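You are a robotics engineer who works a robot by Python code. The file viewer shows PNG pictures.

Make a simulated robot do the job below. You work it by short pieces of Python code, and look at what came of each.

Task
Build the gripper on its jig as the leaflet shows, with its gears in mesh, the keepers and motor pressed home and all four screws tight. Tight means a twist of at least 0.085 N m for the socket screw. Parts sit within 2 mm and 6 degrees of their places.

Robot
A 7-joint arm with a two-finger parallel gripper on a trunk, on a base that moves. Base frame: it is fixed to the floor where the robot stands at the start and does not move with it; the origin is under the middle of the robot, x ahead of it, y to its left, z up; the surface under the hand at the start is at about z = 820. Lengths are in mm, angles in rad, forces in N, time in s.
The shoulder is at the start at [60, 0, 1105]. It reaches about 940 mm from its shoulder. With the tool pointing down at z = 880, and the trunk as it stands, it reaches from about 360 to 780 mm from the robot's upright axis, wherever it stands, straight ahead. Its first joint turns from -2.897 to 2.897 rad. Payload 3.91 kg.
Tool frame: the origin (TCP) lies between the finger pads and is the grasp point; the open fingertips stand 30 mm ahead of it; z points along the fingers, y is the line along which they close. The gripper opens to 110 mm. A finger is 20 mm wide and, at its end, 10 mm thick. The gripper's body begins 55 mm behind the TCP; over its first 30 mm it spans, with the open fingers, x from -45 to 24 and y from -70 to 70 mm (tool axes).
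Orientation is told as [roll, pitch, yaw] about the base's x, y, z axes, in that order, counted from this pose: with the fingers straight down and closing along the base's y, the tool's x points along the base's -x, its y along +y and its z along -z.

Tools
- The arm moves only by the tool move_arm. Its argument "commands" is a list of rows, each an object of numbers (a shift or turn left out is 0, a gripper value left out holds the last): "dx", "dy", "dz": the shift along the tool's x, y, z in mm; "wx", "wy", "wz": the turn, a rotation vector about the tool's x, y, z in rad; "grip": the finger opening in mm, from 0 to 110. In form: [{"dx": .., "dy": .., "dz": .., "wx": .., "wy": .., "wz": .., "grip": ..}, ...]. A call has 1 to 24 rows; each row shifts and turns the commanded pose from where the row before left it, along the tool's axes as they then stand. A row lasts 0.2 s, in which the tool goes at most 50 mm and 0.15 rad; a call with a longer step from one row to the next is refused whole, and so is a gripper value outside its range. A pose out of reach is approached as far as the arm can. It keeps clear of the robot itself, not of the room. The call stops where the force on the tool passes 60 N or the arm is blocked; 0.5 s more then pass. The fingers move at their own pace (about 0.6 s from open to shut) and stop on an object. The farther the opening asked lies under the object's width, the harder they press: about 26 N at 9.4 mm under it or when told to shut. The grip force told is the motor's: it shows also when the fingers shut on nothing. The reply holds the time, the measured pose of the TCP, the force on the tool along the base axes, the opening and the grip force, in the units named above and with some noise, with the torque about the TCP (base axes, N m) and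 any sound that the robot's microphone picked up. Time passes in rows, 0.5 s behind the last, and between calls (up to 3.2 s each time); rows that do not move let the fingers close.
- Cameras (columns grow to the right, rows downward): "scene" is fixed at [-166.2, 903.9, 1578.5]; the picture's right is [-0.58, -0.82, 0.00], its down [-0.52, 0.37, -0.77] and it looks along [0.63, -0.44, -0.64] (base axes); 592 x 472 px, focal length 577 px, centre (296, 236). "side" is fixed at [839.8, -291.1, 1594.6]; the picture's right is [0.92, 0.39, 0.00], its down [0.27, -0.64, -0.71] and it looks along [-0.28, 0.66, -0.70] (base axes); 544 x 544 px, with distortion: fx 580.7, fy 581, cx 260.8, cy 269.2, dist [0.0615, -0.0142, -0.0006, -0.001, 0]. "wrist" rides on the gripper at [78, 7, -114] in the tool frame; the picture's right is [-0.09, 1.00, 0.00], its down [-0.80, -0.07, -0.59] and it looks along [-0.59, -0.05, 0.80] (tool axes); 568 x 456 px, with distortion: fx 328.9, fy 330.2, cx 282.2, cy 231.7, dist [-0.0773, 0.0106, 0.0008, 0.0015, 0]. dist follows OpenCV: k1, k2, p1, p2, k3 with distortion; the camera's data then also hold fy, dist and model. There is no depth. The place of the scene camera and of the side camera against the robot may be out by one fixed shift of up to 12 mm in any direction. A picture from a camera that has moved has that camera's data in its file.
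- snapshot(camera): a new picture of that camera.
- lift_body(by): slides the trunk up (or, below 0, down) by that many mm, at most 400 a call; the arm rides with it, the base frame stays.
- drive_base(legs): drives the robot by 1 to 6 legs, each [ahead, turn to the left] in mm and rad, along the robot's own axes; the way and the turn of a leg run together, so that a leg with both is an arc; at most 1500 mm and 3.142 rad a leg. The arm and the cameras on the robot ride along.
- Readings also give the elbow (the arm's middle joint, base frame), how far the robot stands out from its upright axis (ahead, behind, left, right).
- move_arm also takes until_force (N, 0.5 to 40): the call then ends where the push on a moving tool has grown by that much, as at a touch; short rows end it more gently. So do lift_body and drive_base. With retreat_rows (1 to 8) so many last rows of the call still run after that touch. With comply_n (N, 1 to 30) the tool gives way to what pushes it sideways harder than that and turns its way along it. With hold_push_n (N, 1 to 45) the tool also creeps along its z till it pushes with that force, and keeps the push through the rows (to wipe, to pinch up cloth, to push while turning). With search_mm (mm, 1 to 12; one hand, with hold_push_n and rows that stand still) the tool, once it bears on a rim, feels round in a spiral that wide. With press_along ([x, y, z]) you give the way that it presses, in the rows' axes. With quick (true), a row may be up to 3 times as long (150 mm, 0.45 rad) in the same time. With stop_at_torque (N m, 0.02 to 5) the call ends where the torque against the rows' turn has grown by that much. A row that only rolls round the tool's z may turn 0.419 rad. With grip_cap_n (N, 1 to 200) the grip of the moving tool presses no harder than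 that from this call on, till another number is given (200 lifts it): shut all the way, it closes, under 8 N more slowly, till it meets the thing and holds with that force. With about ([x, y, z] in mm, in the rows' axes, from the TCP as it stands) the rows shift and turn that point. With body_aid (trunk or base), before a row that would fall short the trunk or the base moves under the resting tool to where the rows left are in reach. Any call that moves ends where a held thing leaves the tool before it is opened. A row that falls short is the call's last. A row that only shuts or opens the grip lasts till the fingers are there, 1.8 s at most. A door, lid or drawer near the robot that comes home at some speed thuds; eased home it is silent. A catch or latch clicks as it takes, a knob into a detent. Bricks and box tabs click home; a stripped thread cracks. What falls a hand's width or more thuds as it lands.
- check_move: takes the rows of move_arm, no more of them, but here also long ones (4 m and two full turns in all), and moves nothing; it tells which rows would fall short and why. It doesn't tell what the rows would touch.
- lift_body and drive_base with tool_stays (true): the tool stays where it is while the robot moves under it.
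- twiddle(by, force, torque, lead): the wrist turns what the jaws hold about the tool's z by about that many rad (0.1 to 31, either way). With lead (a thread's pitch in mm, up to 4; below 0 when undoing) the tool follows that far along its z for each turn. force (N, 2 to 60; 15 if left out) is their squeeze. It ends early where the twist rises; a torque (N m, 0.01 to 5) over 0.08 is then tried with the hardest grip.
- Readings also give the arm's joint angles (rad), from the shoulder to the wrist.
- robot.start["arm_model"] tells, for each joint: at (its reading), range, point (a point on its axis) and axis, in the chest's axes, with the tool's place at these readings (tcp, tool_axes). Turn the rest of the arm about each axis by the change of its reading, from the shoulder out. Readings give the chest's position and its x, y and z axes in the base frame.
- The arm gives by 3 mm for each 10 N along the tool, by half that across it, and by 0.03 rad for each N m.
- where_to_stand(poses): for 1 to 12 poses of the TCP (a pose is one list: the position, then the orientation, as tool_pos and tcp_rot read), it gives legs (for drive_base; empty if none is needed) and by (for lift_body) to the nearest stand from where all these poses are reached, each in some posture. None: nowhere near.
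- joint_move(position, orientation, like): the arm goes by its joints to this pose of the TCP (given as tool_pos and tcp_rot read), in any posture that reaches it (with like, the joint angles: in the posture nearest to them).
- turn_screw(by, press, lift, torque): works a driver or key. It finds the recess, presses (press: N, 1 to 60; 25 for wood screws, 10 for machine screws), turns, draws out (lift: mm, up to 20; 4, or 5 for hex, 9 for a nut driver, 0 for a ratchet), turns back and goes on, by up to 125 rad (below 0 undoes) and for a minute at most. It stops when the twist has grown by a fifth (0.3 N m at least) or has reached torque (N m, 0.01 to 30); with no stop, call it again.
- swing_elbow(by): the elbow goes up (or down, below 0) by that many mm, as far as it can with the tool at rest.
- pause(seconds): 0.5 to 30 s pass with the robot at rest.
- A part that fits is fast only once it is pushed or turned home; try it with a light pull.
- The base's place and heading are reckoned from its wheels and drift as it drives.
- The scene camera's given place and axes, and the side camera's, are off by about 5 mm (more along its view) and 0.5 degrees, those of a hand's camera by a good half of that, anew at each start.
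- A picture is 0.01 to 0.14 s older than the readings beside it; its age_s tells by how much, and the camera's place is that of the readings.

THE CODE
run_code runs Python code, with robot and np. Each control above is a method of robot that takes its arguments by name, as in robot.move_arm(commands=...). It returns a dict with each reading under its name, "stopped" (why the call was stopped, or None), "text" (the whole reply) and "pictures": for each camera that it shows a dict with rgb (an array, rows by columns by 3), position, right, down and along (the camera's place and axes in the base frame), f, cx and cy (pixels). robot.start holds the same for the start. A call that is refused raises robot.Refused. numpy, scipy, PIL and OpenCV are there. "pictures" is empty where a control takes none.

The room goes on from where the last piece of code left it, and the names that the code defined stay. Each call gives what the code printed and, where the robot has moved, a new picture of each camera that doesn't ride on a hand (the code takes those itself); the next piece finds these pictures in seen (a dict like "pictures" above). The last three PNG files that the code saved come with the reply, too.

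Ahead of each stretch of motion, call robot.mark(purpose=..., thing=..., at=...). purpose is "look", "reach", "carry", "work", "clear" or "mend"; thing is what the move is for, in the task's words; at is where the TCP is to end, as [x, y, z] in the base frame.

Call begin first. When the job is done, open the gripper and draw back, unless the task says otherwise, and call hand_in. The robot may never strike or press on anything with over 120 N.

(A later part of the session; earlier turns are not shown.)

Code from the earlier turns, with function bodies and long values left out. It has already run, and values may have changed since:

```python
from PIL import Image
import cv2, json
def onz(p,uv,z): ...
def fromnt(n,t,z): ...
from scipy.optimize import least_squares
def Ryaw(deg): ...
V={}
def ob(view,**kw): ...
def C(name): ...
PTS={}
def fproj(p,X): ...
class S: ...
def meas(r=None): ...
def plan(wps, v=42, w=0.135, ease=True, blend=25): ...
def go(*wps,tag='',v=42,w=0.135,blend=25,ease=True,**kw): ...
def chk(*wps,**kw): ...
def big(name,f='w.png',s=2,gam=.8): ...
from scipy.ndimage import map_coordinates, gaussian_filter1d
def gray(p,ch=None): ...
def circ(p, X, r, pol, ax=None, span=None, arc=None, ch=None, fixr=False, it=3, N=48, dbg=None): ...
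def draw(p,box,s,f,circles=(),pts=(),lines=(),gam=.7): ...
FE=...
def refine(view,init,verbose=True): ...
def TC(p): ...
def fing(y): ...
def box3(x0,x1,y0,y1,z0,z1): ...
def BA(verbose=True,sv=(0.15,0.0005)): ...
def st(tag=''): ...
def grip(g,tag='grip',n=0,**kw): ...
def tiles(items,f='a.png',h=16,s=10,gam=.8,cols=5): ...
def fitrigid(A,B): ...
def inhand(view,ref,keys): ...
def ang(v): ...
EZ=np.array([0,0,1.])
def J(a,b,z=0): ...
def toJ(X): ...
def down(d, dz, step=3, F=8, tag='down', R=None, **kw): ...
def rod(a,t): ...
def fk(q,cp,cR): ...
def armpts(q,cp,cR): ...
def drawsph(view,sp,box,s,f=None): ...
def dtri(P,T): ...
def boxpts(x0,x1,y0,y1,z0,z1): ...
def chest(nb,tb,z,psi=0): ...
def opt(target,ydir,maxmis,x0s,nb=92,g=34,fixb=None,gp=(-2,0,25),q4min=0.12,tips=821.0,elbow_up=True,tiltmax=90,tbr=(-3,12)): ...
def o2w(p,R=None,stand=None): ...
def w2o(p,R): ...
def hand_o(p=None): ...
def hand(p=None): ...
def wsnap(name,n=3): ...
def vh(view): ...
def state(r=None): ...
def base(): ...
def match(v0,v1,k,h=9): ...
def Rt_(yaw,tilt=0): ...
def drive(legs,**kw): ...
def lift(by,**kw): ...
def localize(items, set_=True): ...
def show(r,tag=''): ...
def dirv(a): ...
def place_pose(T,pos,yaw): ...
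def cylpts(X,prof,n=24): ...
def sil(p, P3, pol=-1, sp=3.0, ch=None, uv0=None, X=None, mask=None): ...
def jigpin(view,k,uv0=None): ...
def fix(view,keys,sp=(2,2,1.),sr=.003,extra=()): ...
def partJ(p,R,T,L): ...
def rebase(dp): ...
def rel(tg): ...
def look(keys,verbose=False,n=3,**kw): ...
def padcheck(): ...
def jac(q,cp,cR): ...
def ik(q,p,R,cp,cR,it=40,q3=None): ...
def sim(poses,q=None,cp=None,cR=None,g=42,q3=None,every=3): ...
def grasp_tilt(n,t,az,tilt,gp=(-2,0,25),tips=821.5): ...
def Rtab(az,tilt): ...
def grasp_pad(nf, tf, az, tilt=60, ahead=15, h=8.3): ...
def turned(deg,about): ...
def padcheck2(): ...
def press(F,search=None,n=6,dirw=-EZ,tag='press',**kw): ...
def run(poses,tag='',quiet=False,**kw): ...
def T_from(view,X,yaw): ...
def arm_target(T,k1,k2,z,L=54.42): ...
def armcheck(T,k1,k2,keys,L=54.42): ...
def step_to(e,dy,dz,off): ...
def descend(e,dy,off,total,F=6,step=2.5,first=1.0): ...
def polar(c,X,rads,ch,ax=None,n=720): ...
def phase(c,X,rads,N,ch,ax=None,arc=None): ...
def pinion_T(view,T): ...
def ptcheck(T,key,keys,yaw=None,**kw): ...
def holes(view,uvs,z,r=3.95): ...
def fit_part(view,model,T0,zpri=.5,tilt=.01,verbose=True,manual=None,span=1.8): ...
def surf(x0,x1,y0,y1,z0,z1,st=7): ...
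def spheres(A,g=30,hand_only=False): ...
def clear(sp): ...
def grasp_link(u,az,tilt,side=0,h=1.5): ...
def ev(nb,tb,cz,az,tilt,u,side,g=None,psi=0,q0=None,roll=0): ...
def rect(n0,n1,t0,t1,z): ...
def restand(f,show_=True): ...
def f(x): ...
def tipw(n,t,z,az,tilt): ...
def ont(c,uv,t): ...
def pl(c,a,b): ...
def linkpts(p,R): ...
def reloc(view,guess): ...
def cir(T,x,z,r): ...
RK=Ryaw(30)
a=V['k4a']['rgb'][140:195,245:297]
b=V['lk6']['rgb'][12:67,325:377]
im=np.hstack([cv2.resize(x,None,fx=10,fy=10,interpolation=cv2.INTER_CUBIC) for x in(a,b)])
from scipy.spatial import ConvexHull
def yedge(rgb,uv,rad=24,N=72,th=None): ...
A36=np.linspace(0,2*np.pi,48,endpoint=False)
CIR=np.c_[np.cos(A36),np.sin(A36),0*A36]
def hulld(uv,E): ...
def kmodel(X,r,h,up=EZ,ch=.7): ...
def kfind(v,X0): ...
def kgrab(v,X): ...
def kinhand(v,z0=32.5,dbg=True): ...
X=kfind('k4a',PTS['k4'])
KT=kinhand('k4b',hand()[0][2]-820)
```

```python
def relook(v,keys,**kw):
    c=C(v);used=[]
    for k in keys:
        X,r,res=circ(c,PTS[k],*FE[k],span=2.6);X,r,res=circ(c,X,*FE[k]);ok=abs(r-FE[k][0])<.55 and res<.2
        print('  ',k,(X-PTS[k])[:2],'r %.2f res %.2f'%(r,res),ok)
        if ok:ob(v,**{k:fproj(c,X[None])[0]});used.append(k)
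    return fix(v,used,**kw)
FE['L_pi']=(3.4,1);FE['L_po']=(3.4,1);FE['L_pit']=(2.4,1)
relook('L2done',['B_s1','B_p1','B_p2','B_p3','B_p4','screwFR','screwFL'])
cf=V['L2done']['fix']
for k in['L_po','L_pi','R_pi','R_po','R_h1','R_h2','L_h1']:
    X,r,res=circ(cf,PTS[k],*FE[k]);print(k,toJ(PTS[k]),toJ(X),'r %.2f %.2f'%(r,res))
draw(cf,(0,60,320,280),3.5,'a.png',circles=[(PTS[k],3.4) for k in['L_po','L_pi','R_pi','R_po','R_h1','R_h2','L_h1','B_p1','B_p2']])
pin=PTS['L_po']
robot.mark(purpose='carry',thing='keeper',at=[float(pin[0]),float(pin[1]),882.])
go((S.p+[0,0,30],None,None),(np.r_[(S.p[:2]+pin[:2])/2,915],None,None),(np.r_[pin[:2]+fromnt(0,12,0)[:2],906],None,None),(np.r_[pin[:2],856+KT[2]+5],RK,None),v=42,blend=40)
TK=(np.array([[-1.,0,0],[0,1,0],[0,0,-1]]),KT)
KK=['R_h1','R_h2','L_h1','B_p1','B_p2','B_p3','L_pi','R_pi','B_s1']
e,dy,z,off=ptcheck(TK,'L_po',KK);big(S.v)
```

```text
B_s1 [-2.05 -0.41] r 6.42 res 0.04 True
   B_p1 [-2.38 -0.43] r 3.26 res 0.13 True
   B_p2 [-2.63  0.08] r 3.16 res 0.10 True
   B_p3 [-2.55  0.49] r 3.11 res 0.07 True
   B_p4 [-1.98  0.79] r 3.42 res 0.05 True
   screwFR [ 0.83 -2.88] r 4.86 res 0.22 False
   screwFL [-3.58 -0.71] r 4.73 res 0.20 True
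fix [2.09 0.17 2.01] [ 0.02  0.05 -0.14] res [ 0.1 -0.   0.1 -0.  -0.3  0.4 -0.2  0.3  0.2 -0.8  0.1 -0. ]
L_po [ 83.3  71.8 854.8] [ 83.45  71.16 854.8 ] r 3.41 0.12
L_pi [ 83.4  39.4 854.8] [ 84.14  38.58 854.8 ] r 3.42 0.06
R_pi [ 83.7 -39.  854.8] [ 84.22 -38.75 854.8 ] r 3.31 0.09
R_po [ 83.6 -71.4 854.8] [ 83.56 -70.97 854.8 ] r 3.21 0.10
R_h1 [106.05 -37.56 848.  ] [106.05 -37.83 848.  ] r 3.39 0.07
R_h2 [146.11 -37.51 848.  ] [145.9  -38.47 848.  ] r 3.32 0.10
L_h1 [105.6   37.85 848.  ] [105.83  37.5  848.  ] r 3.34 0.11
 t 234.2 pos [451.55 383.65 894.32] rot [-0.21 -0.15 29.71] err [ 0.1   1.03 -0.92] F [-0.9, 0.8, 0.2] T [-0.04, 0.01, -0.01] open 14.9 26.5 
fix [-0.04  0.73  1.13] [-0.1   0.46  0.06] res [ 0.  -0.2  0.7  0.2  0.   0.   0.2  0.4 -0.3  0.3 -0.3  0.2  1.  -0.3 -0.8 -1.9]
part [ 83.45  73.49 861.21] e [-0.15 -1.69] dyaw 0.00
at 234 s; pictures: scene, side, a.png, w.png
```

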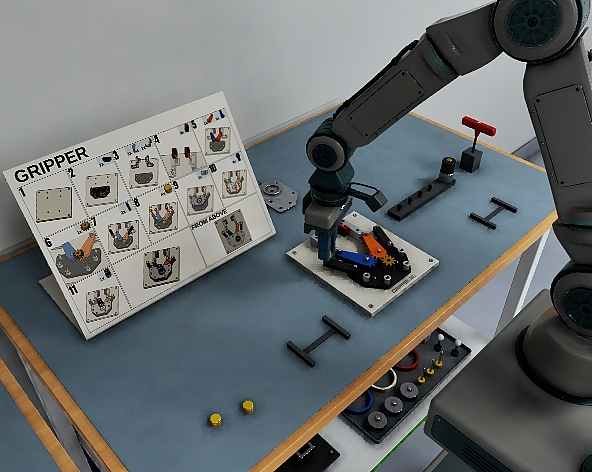

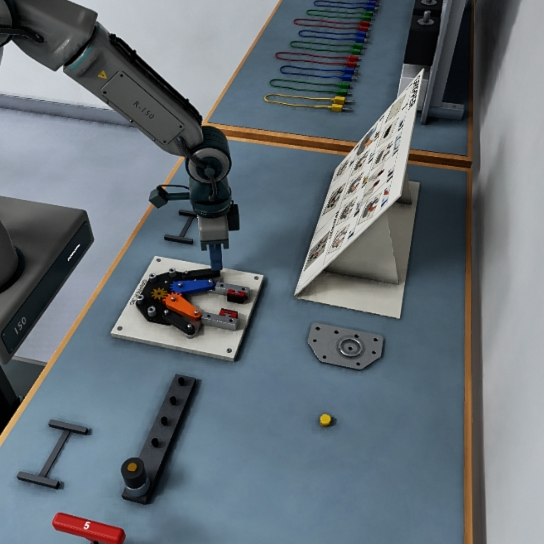

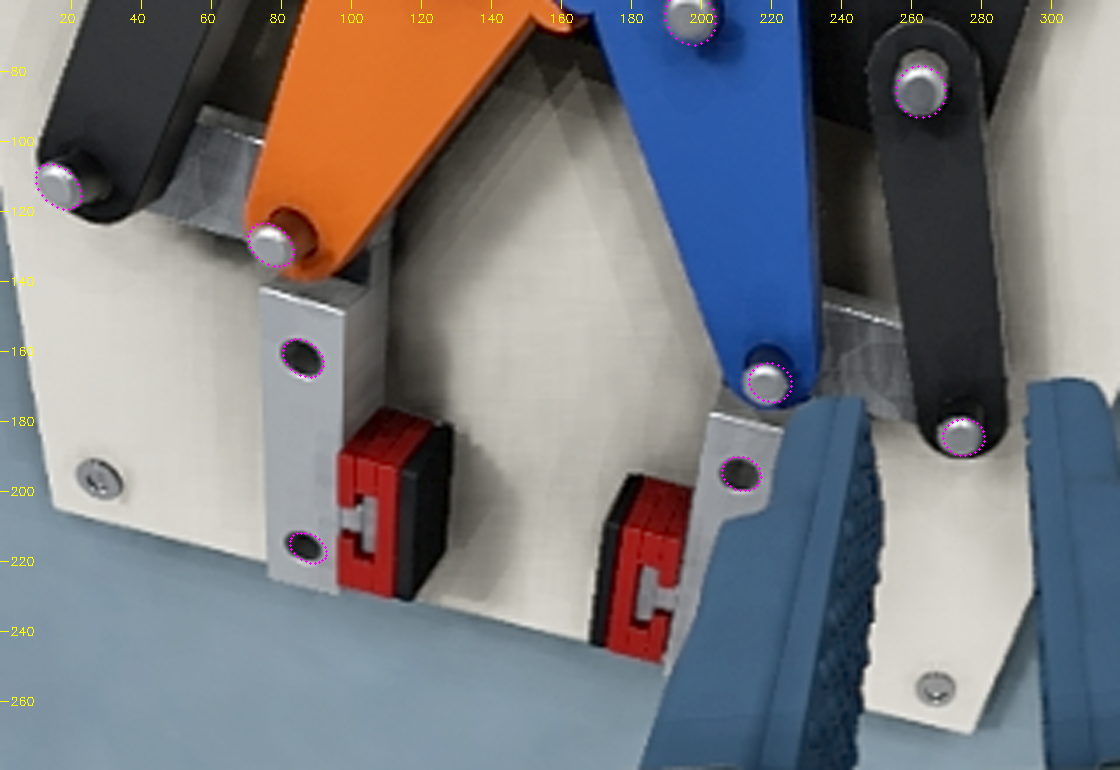

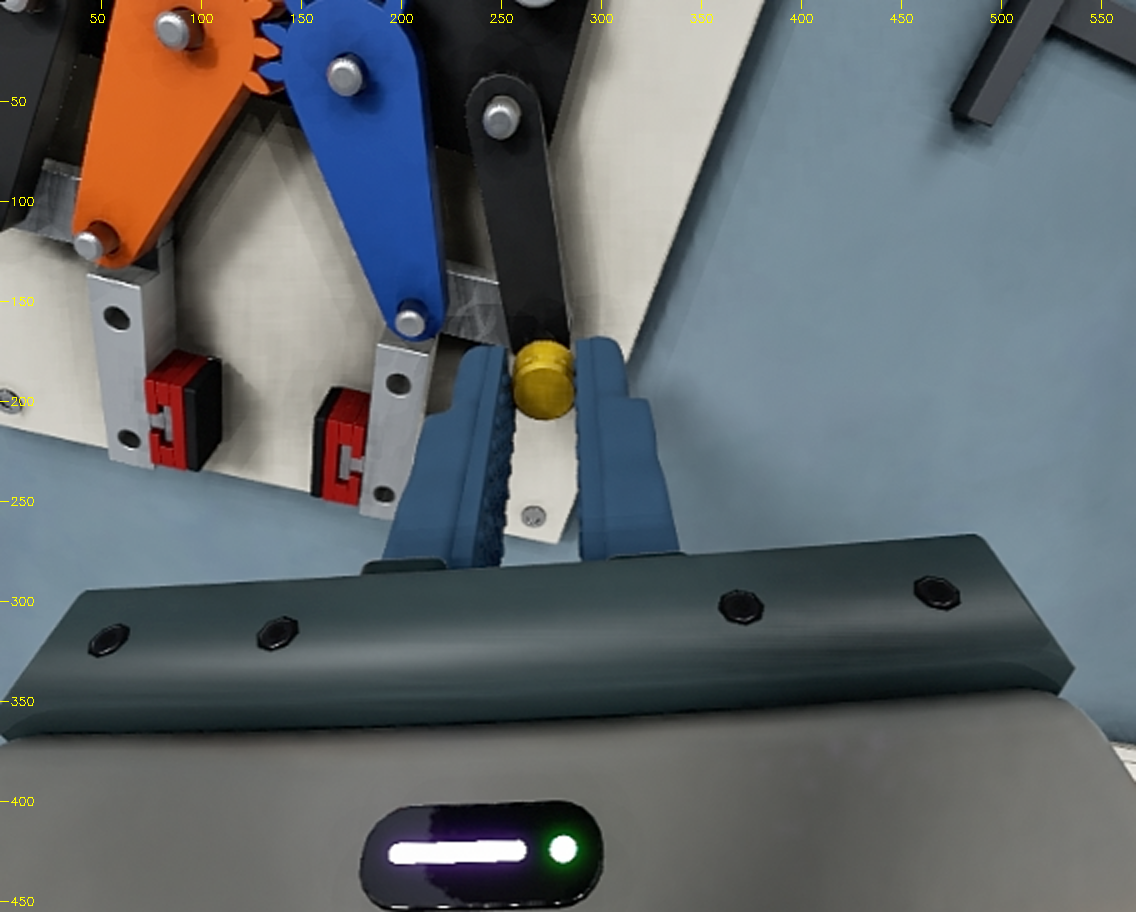

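```python
PTS['L_po']=J(83.4,71.45,854.8);PTS['L_pi']=J(83.7,39.05,854.8);PTS['R_pi']=J(83.9,-38.9,854.8);PTS['R_po']=J(83.6,-71.25,854.8)
e=e+[.1,-.35]
run([(*step_to(e,0,z-857.8,off),None)],'align')
KK=['R_h1','L_h1','B_p1','B_p2','B_p3','L_pi','R_pi']
e,dy,z,off=ptcheck(TK,'L_po',KK)
if np.linalg.norm(e)<1.3:
    r=descend(e,0,off,z-848+1.5,F=5,first=.3,step=2)
    e,dy,z,off=ptcheck(TK,'L_po',KK)
big(S.v)
```

```text
align t 234.6 pos [450.83 382.47 892.07] rot [-0.12 -0.19 29.74] err [-0.86  1.88  0.24] F [-0.2, -0.2, -0.4] T [0.03, 0.01, 0.01] open 14.9 25.4 
fix [0.46 0.37 1.38] [-0.06  0.33 -0.02] res [ 0.2 -0.1  0.2 -0.   0.1  0.1 -0.3  0.4 -0.4  0.2  0.7 -0.  -0.3 -1.1]
part [ 83.1   72.07 859.21] e [ 0.3  -0.62] dyaw 0.00
down t 235.8 pos [450.79 380.04 890.52] rot [-0.14 -0.22 29.63] err [-1.29  0.02  0.24] F [0.2, 1.6, 0.7] T [-0.04, -0.04, 0.0] open 14.9 26.4 STOP: stopped in row 4: the force on the tool changed by as much as was asked; the commanded pose now lies on the row's line, as far along as the tool got
fix [0.85 0.83 0.92] [-0.04  0.36  0.07] res [ 0.2 -0.   0.5 -0.1 -0.1  0.1 -0.2  0.4 -0.3  0.1  0.9  0.  -0.4 -1. ]
part [ 83.16  70.08 857.2 ] e [0.24 1.37] dyaw 0.00
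at 236 s; pictures: scene, side, w.png
```

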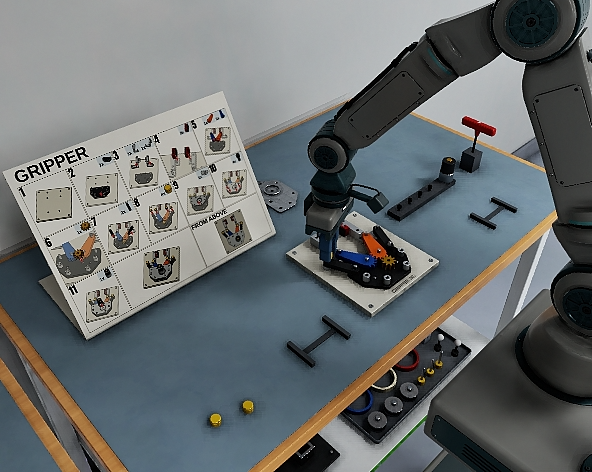

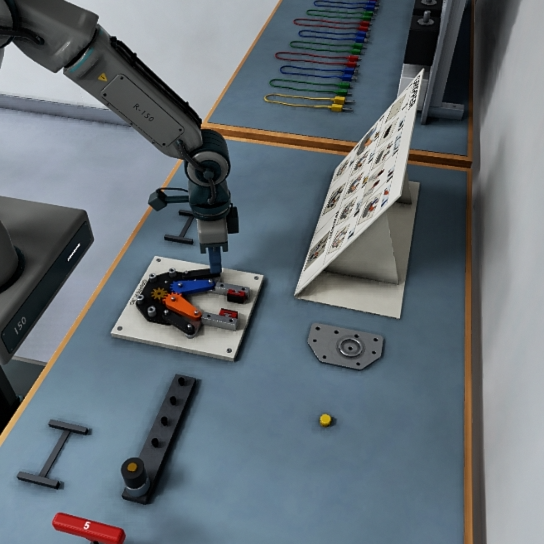

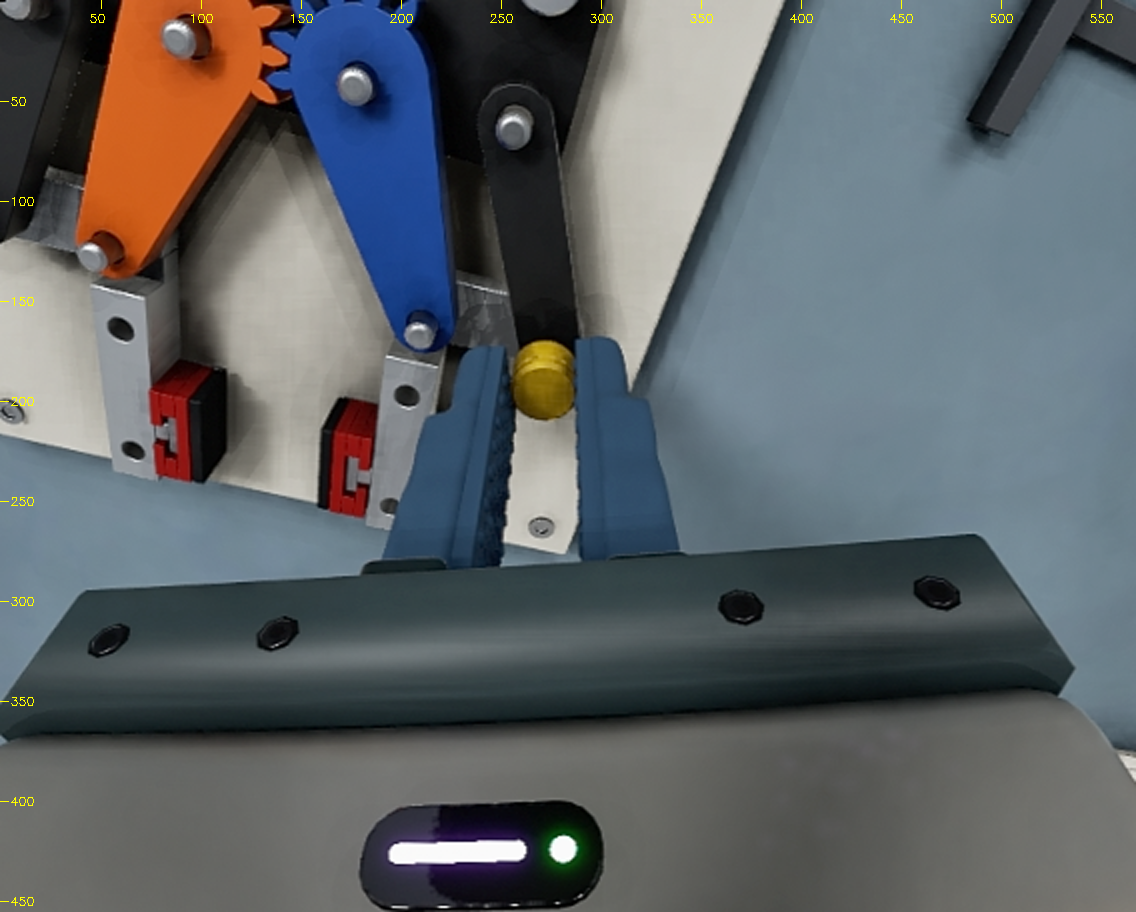

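```python
robot.mark(purpose='work',thing='keeper',at=[float(pin[0]),float(pin[1]),882.])
run([(*step_to(e*.85,0,0,off),None)],'align')
e,dy,z,off=ptcheck(TK,'L_po',KK)
r=press(15,1.5);print(r['text'][:900])
e,dy,z,off=ptcheck(TK,'L_po',KK);kinhand(S.v,KT[2]);big(S.v)
```

```text
align t 236.2 pos [451.66 382.37 890.95] rot [-0.1  -0.17 29.78] err [-0.46  1.16  0.67] F [-0.2, 0.7, 0.4] T [-0.03, 0.03, 0.02] open 14.9 26.0 
   R_pi [2.5 0.7 0. ] r 2.68 res 0.07 DROPPED
fix [-0.36 -0.56  0.52] [-0.04  0.25  0.02] res [-0.  -0.3  0.2 -0.  -0.1  0.2 -0.2  0.2 -0.2 -0.2  0.7 -0. ]
part [ 82.99  71.06 857.23] e [0.41 0.39] dyaw 0.00
press t 238.6 pos [451.09 382.05 884.1 ] rot [-0.18  0.09 29.77] err [-0.46  1.16  0.67] F [-2.2, -1.0, 3.0] T [-0.01, 0.0, -0.05] open 14.9 26.3 STOP: stopped in row 6: it sank and bears again, or is held from two sides; the commanded pose is now the measured one
   > mean force: [-0.78, -0.42, 7.68]
   > the tool went since the first touch: [0.2, 0.9, -5.1]
   > heard: snap
t: 238.6
tool_pos: [474.6, 384.2, 884.5]
tcp_rot: [-0.004, 0.0, 0.506]
ft_force: [-2.2, -1.0, 3.0]
mean force: [-0.78, -0.42, 7.68]
ft_torque: [-0.01, 0.0, -0.05]
opening: 14.9
grasp_force: 26.3
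joint angles: [-0.038, 0.436, 0.257, 2.046, -0.176, 0.679, 0.045]
elbow: [259.3, 259.1, 1337.5]
joints allow a turn about the tool's z of: [4.014, -3.84]
the tool went since the first touch: [0.2, 0.9, -5.1]
trunk travel left (down, up): [-455.0, 155.0]
robot x, y, heading: [13.6, 204.9, 0.139]
stands out: [542.0, 250.0, 264.0, 258.0]
chest position: [9.6, 208.8, 1009.9]
chest axes: [[0.9899, 0.1416, 0.0002], [-0.1416, 0.9899, 0.0], [-0.0002, -0.0001, 1.0]]
heard: snap
stopped in row 6: it sank and bears again, or is held from two sides; the commanded pose is now the measured one
fix [0.65 0.88 0.29] [-0.13  0.12 -0.24] res [ 0.5  0.5 -0.1 -0.1  0.9  0.2  0.5  0.4 -0.9 -0.1 -1.4 -0.8 -0.1 -0.3]
part [ 83.54  71.94 850.14] e [-0.14 -0.49] dyaw 0.00
in hand [ 2.59  0.69 29.82] 27 0.2648428334645416
at 239 s; pictures: scene, side, a.png, w.png
```

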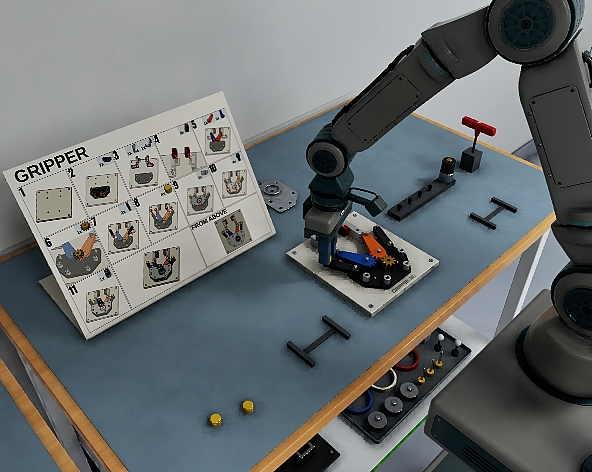

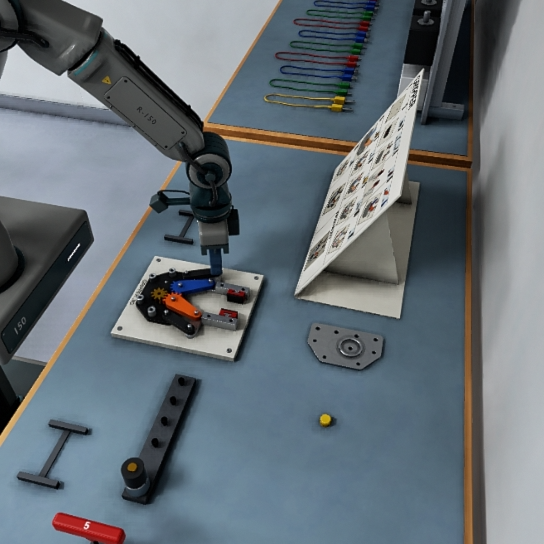

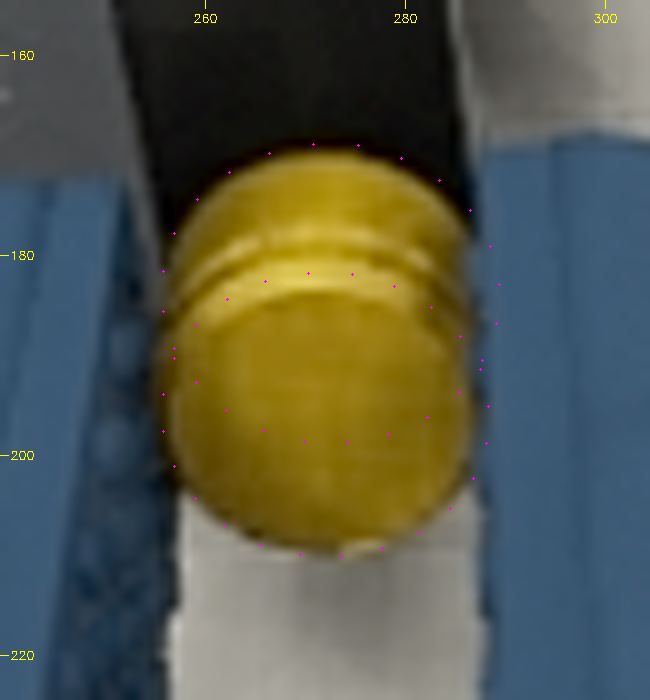

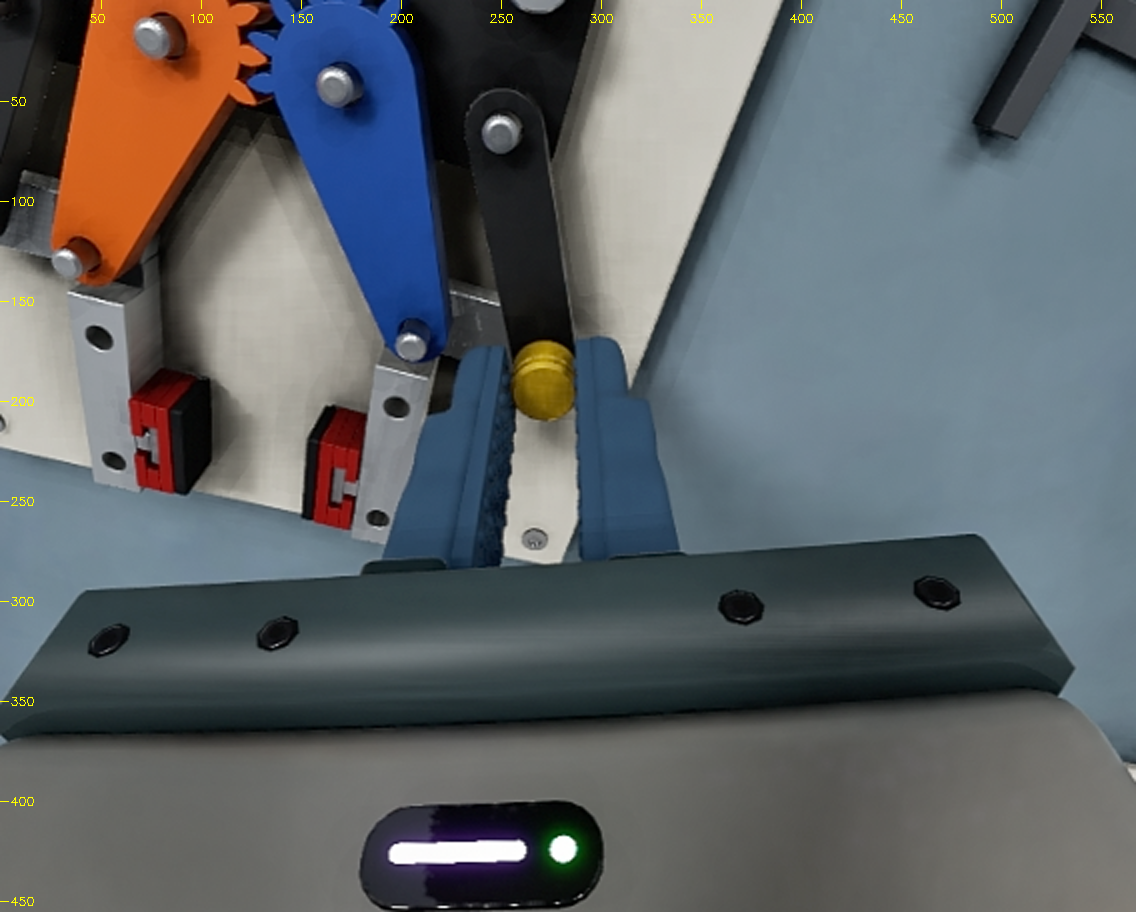

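```python
def kleave(nxt,yaw,name,via=915):
    robot.mark(purpose='clear',thing='keeper',at=[float(x) for x in S.p+[0,0,25]])
    grip(22)
    go((S.p+[0,0,24],None,None),v=24)
    wsnap(name+'_up')
    k=PTS[nxt];robot.mark(purpose='reach',thing='keeper',at=[float(k[0]),float(k[1]),853.])
    go((np.r_[S.p[:2]*.6+k[:2]*.4,via],None,32),(np.r_[k[:2],878],Ryaw(yaw),None),v=42,blend=60)
    wsnap(name)
kleave('k3',30,'k3a')
big('k3a_up','a.png');X=kfind('k3a',PTS['k3']);big('k3a')
```

```text
grip t 239.2 pos [451.46 381.09 882.84] rot [-0.16  0.06 29.74] err [ 0.37 -0.96 -1.25] F [-0.3, 0.2, 0.6] T [-0.03, -0.01, 0.0] open 21.9 0.0 
   > mean force: [-0.83, 0.27, 1.16]
 t 240.1 pos [452.16 381.88 907.61] rot [-0.09  0.07 29.72] err [ 1.07 -0.17 -0.49] F [-0.2, -0.3, -0.3] T [0.02, 0.0, -0.02] open 21.9 0.0 
 t 242.9 pos [282.15 661.1  880.77] rot [-0.03 -0.41 29.73] err [ 1.88 -1.41  2.77] F [-0.1, -0.3, 0.7] T [-0.01, 0.02, -0.02] open 32.2 0.0 
keeper [279.56 662.09 821.06] 72 0.09419642739626967 px off 0.717248330734019
at 243 s; pictures: scene, side, a.png, w.png
```

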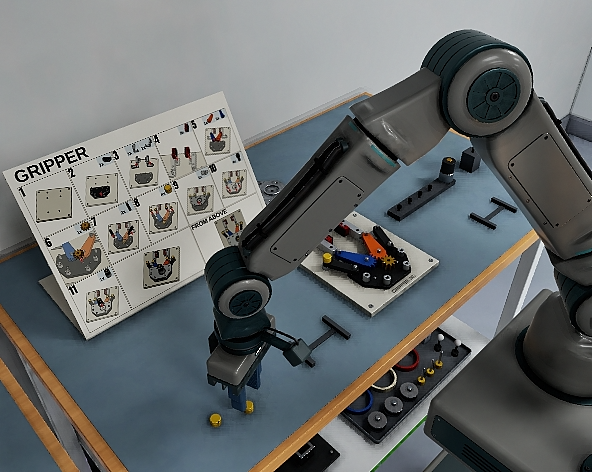

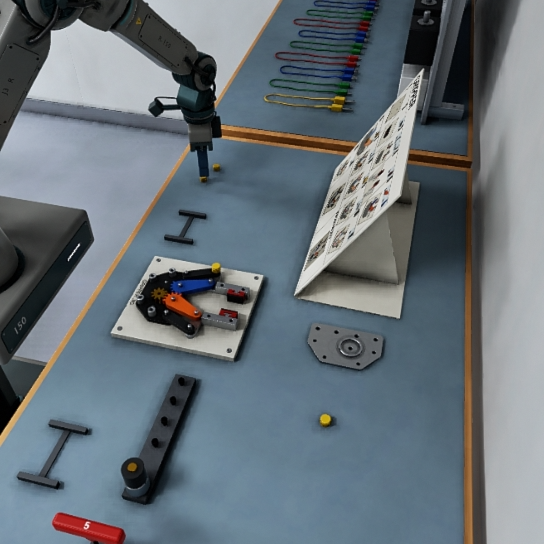

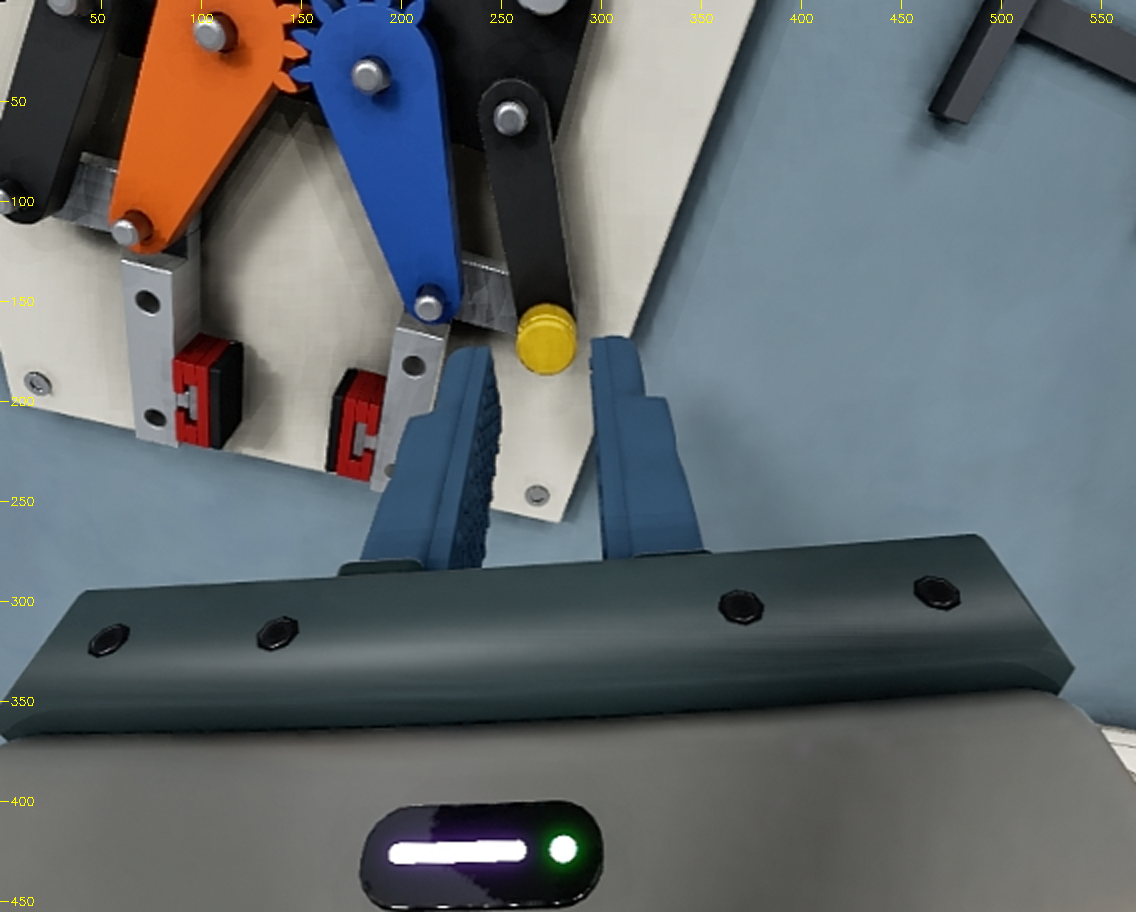

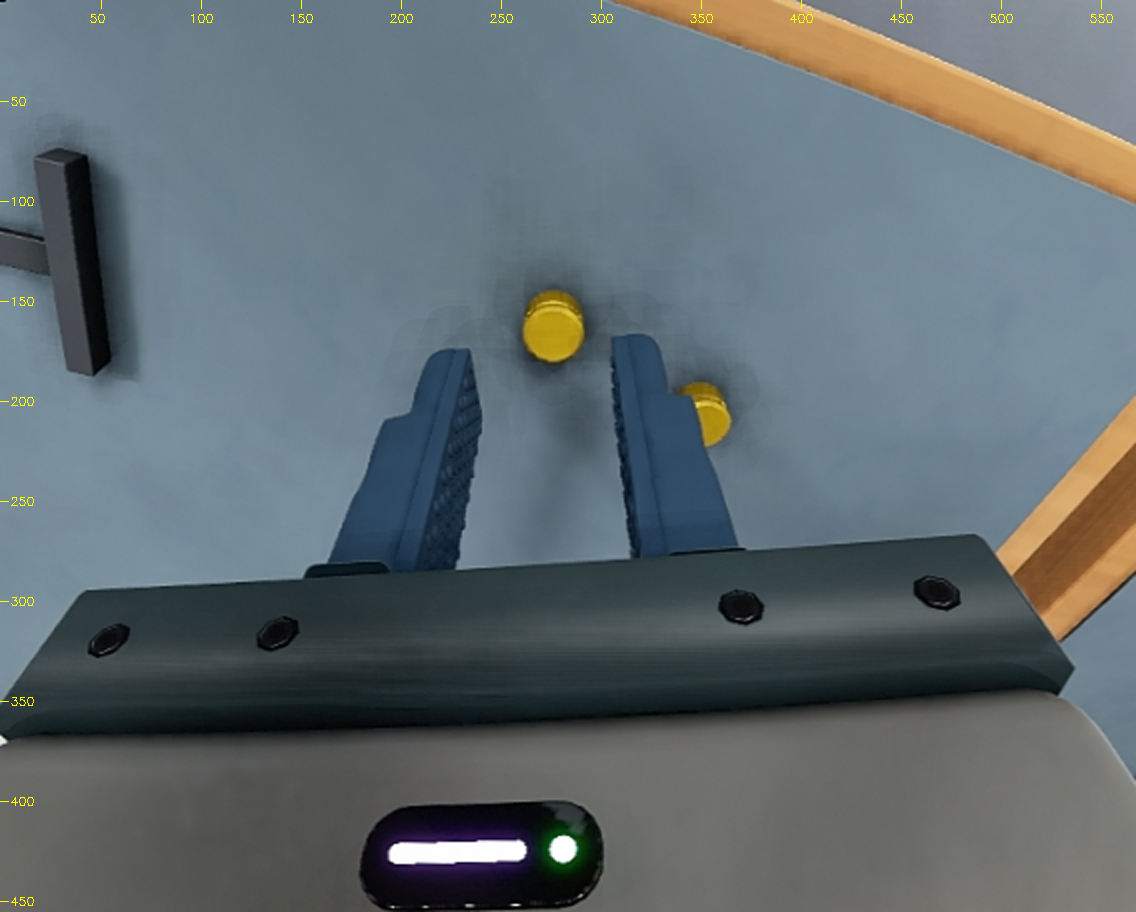

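```python
def kcarry(key,yaw,side,KK):
    global KT,TK,pin
    wsnap('kin');KT=kinhand('kin',hand()[0][2]-820)
    pin=PTS[key];robot.mark(purpose='carry',thing='keeper',at=[float(pin[0]),float(pin[1]),882.])
    TK=(np.array([[-1.,0,0],[0,1,0],[0,0,-1]]),KT);R=Ryaw(yaw);tg=np.r_[pin[:2],856+5]-R@KT
    d=(S.p-tg)*[1,1,0];d/=np.linalg.norm(d)
    go((S.p+[0,0,30],None,None),(np.r_[(S.p[:2]+pin[:2])/2,915],None,None),(np.r_[(tg+14*d)[:2],912],R,None),(tg,R,None),v=42,blend=30)
    return ptcheck(TK,key,KK)
kgrab('k3a',X)
KK=['R_h1','R_h2','B_p1','B_p2','B_p3','R_pi','B_p4']
e,dy,z,off=kcarry('L_pi',10,0,KK);big(S.v)
```

```text
dn t 243.9 pos [279.1  663.88 849.95] rot [-0.13 -0.24 29.78] err [1.42 0.37 0.11] F [-0.2, 0.2, 0.6] T [0.0, 0.06, -0.02] open 32.2 0.2 
grip t 244.6 pos [279.21 663.94 849.95] rot [-0.16 -0.24 29.78] err [1.53 0.43 0.11] F [0.5, 0.1, 0.9] T [-0.04, -0.01, 0.01] open 15.3 26.2 
   > mean force: [0.1, -0.46, 0.46]
in hand [ 1.47  0.1  30.02] 30 0.08269250654240069
 t 247.4 pos [458.71 351.5  889.  ] rot [ 0.23 -0.24 10.27] err [ 0.53  1.05 -2.02] F [-0.3, 0.1, 0.5] T [-0.01, 0.02, 0.01] open 15.3 26.0 
fix [ 0.15 -1.02  0.56] [ 0.13  0.2  -0.08] res [ 0.3  0.   1.2  0.1  0.   0.2 -0.   0.3 -0.1  0.4 -0.4 -0.6 -0.2 -1. ]
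part [ 84.41  39.18 859.54] e [-0.71 -0.13] dyaw 0.00
at 247 s; pictures: scene, side, a.png, w.png
```

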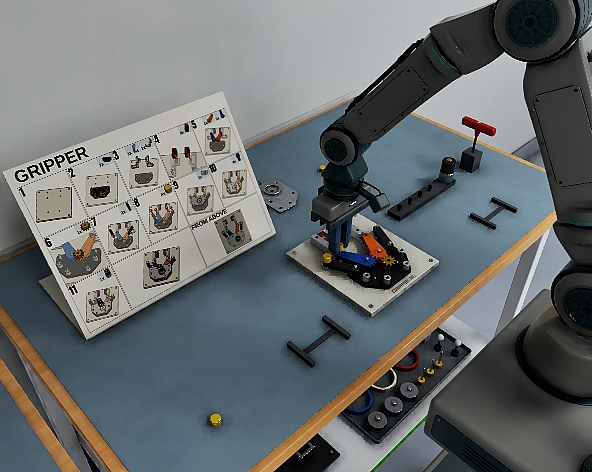

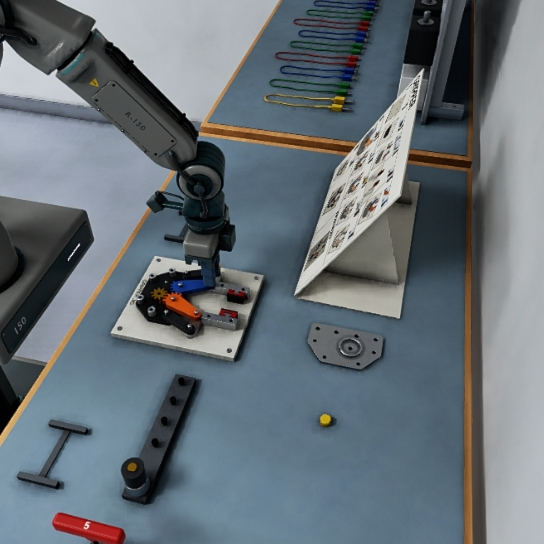

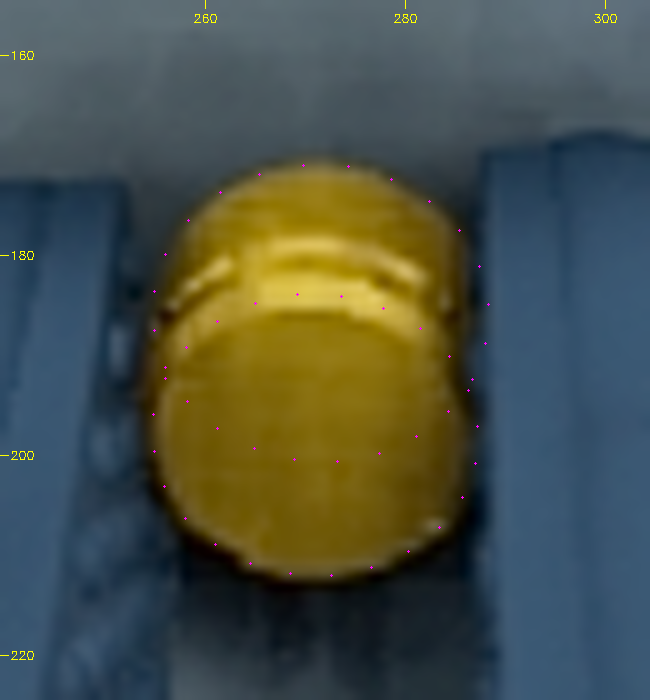

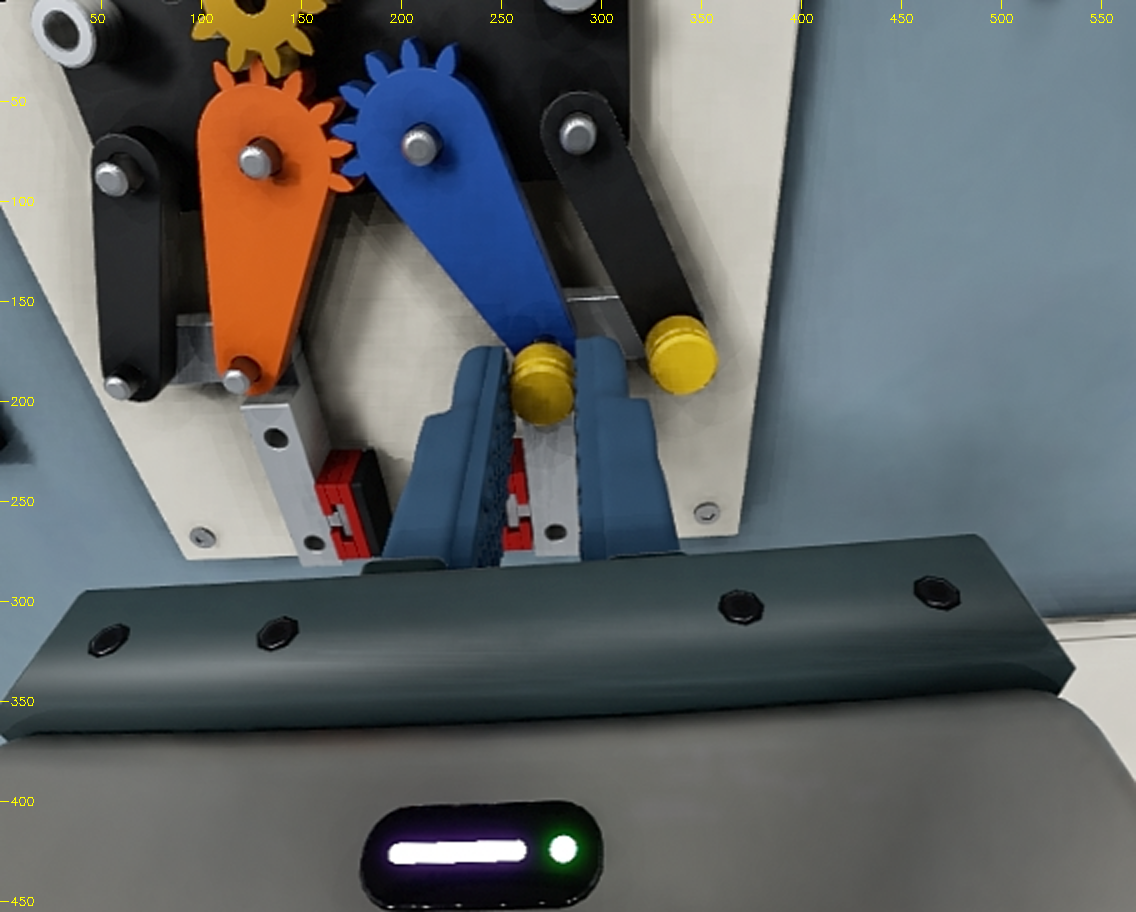

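```python
def kpress(key,e,z,off,KK):
    robot.mark(purpose='work',thing='keeper',at=[float(pin[0]),float(pin[1]),float(848.5+KT[2])])
    run([(*step_to(e,0,max(z-857.8,0),off),None)],'align')
    e,dy,z,off=ptcheck(TK,key,KK)
    if np.linalg.norm(e)>1.3:
        run([(*step_to(e*.85,0,0,off),None)],'align');e,dy,z,off=ptcheck(TK,key,KK)
    r=press(15,1.8)
    e,dy,z,off=ptcheck(TK,key,KK);big(S.v);return r
r=kpress('L_pi',e,z,off,KK)
```

```text
align t 248.0 pos [458.32 348.91 888.34] rot [ 0.13 -0.26 10.19] err [ 0.82 -1.31 -0.94] F [-0.2, 0.3, -0.6] T [-0.01, -0.02, -0.01] open 15.3 25.5 
fix [0.16 1.15 0.45] [ 0.21  0.34 -0.12] res [ 0.4 -0.1  1.3  0.1  0.2  0.3 -0.1  0.3 -0.3  0.3 -0.4 -0.7 -0.1 -0.9]
part [ 83.92  38.82 858.77] e [-0.22  0.23] dyaw 0.00
press t 250.6 pos [458.33 350.46 878.8 ] rot [ 0.17 -0.24 10.31] err [ 0.82 -1.31 -0.94] F [-1.2, 0.6, 0.1] T [-0.03, 0.04, 0.01] open 15.3 26.2 STOP: stopped in row 6: it sank and bears again, or is held from two sides; the commanded pose is now the measured one
   > mean force: [-1.39, 0.02, 7.55]
   > the tool went since the first touch: [-1.0, 0.0, -6.2]
   > heard: snap
fix [-1.08 -0.04  2.33] [ 0.2   0.32 -0.19] res [ 0.3  0.1  1.2  0.1  0.4  0.6 -0.3 -0.1 -0.2  0.5 -0.6 -0.7 -0.  -0.6]
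part [ 82.74  39.37 851.12] e [ 0.96 -0.32] dyaw 0.00
at 251 s; pictures: scene, side, w.png
```

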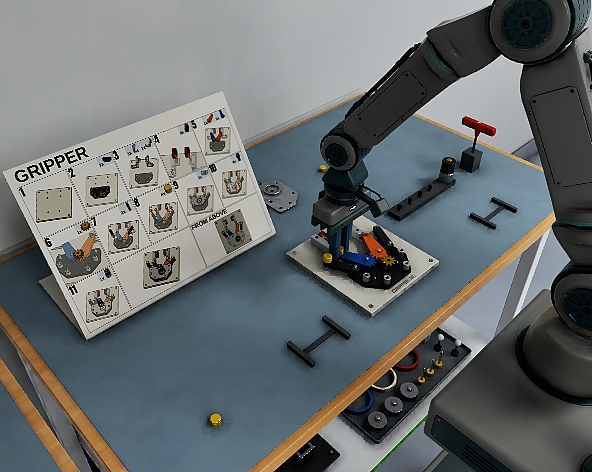

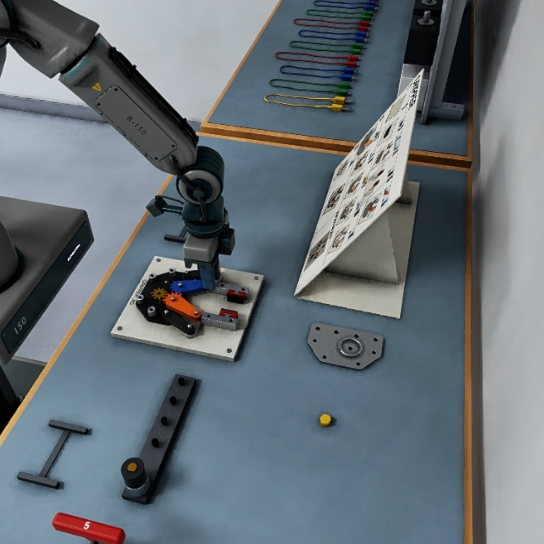

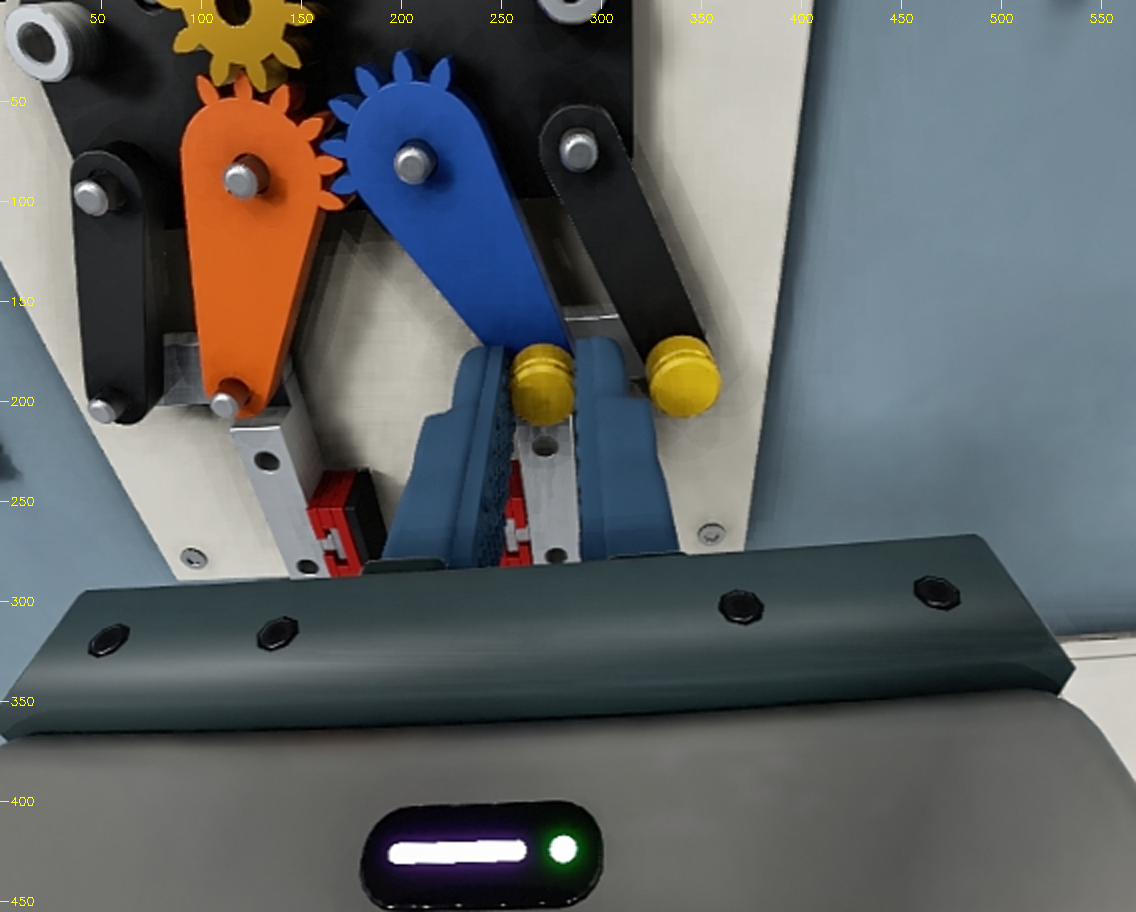

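```python
def kleave(nxt,yaw,name,via=915,g=20.5):
    robot.mark(purpose='clear',thing='keeper',at=[float(x) for x in S.p+[0,0,25]])
    grip(g)
    go((S.p+[0,0,28],None,None),v=24)
    wsnap(name+'_up')
    k=PTS[nxt];robot.mark(purpose='reach',thing='keeper',at=[float(k[0]),float(k[1]),853.])
    go((np.r_[S.p[:2]*.6+k[:2]*.4,via],None,32),(np.r_[k[:2],878],Ryaw(yaw),None),v=42,blend=60)
    wsnap(name)
kleave('k2',25,'k2a')
big('k2a_up','a.png');X=kfind('k2a',PTS['k2']);big('k2a')
relook('k2a_up',['R_h1','R_h2','B_p1','B_p2','B_p3','R_pi','B_p4','B_s4','screwFL','screwFR'])
def kheight(v,key,cam=None):
    c=cam or V[v]['fix'];P=PTS[key];uv=fproj(c,np.r_[P[:2],855][None])[0];E=yedge(V[v]['rgb'],uv,rad=28)
    s=least_squares(lambda x:np.r_[hulld(fproj(c,kmodel(x,8.0,11.2)),E)/.3,(x[:2]-P[:2])/.3],np.r_[P[:2],848.5],loss='soft_l1');print(key,toJ(s.x),len(E),np.median(abs(s.fun))*.3)
kheight('k2a_up','L_po');kheight('k2a_up','L_pi')
```

```text
grip t 251.2 pos [457.83 349.95 879.01] rot [ 0.15 -0.17 10.14] err [-0.5  -0.5   0.21] F [-0.7, -0.2, 0.5] T [0.02, -0.02, -0.01] open 20.0 0.0 
   > mean force: [-0.33, 0.18, 0.48]
 t 252.3 pos [458.27 348.94 906.35] rot [ 0.21 -0.2  10.25] err [-0.06 -1.52 -0.46] F [0.4, -0.1, 0.3] T [-0.01, 0.02, 0.01] open 20.0 0.0 
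 t 254.9 pos [287.89 711.94 878.36] rot [-0.32 -0.09 24.78] err [-0.46 -1.04  0.36] F [-0.2, -0.6, 0.6] T [0.02, -0.01, -0.02] open 31.8 0.1 
keeper [286.45 712.24 818.91] 72 0.09339033903694373 px off 4.557455653742443
   R_h1 [-0.42  0.06] r 3.37 res 0.04 True
   R_h2 [-0.75 -0.58] r 3.36 res 0.08 True
   B_p1 [ 0.45 -0.88] r 3.13 res 0.07 True
   B_p2 [ 0.29 -0.36] r 3.15 res 0.11 True
   B_p3 [0.36 0.07] r 3.14 res 0.08 True
   R_pi [0.2  0.67] r 3.26 res 0.14 True
   B_p4 [0.82 0.48] r 3.39 res 0.07 True
   B_s4 [0.94 0.17] r 5.97 res 0.10 True
   screwFL [-1.21 -1.04] r 4.81 res 0.17 True
   screwFR [-1.7   1.43] r 4.20 res 0.18 True
fix [-0.88  0.59  1.97] [-0.02 -0.15 -0.19] res [ 0.5  0.   1.5 -0.2  0.1 -0.  -0.2  0.4 -0.1  0.4 -0.6 -0.6 -0.3 -0.6  0.3 -0.1 -0.1  0.1 -0.3  0.7]
L_po [ 78.43  69.89 858.99] 72 0.251487668325467
L_pi [ 82.63  39.12 851.86] 72 0.21004652340300822
at 255 s; pictures: scene, side, a.png, w.png
```

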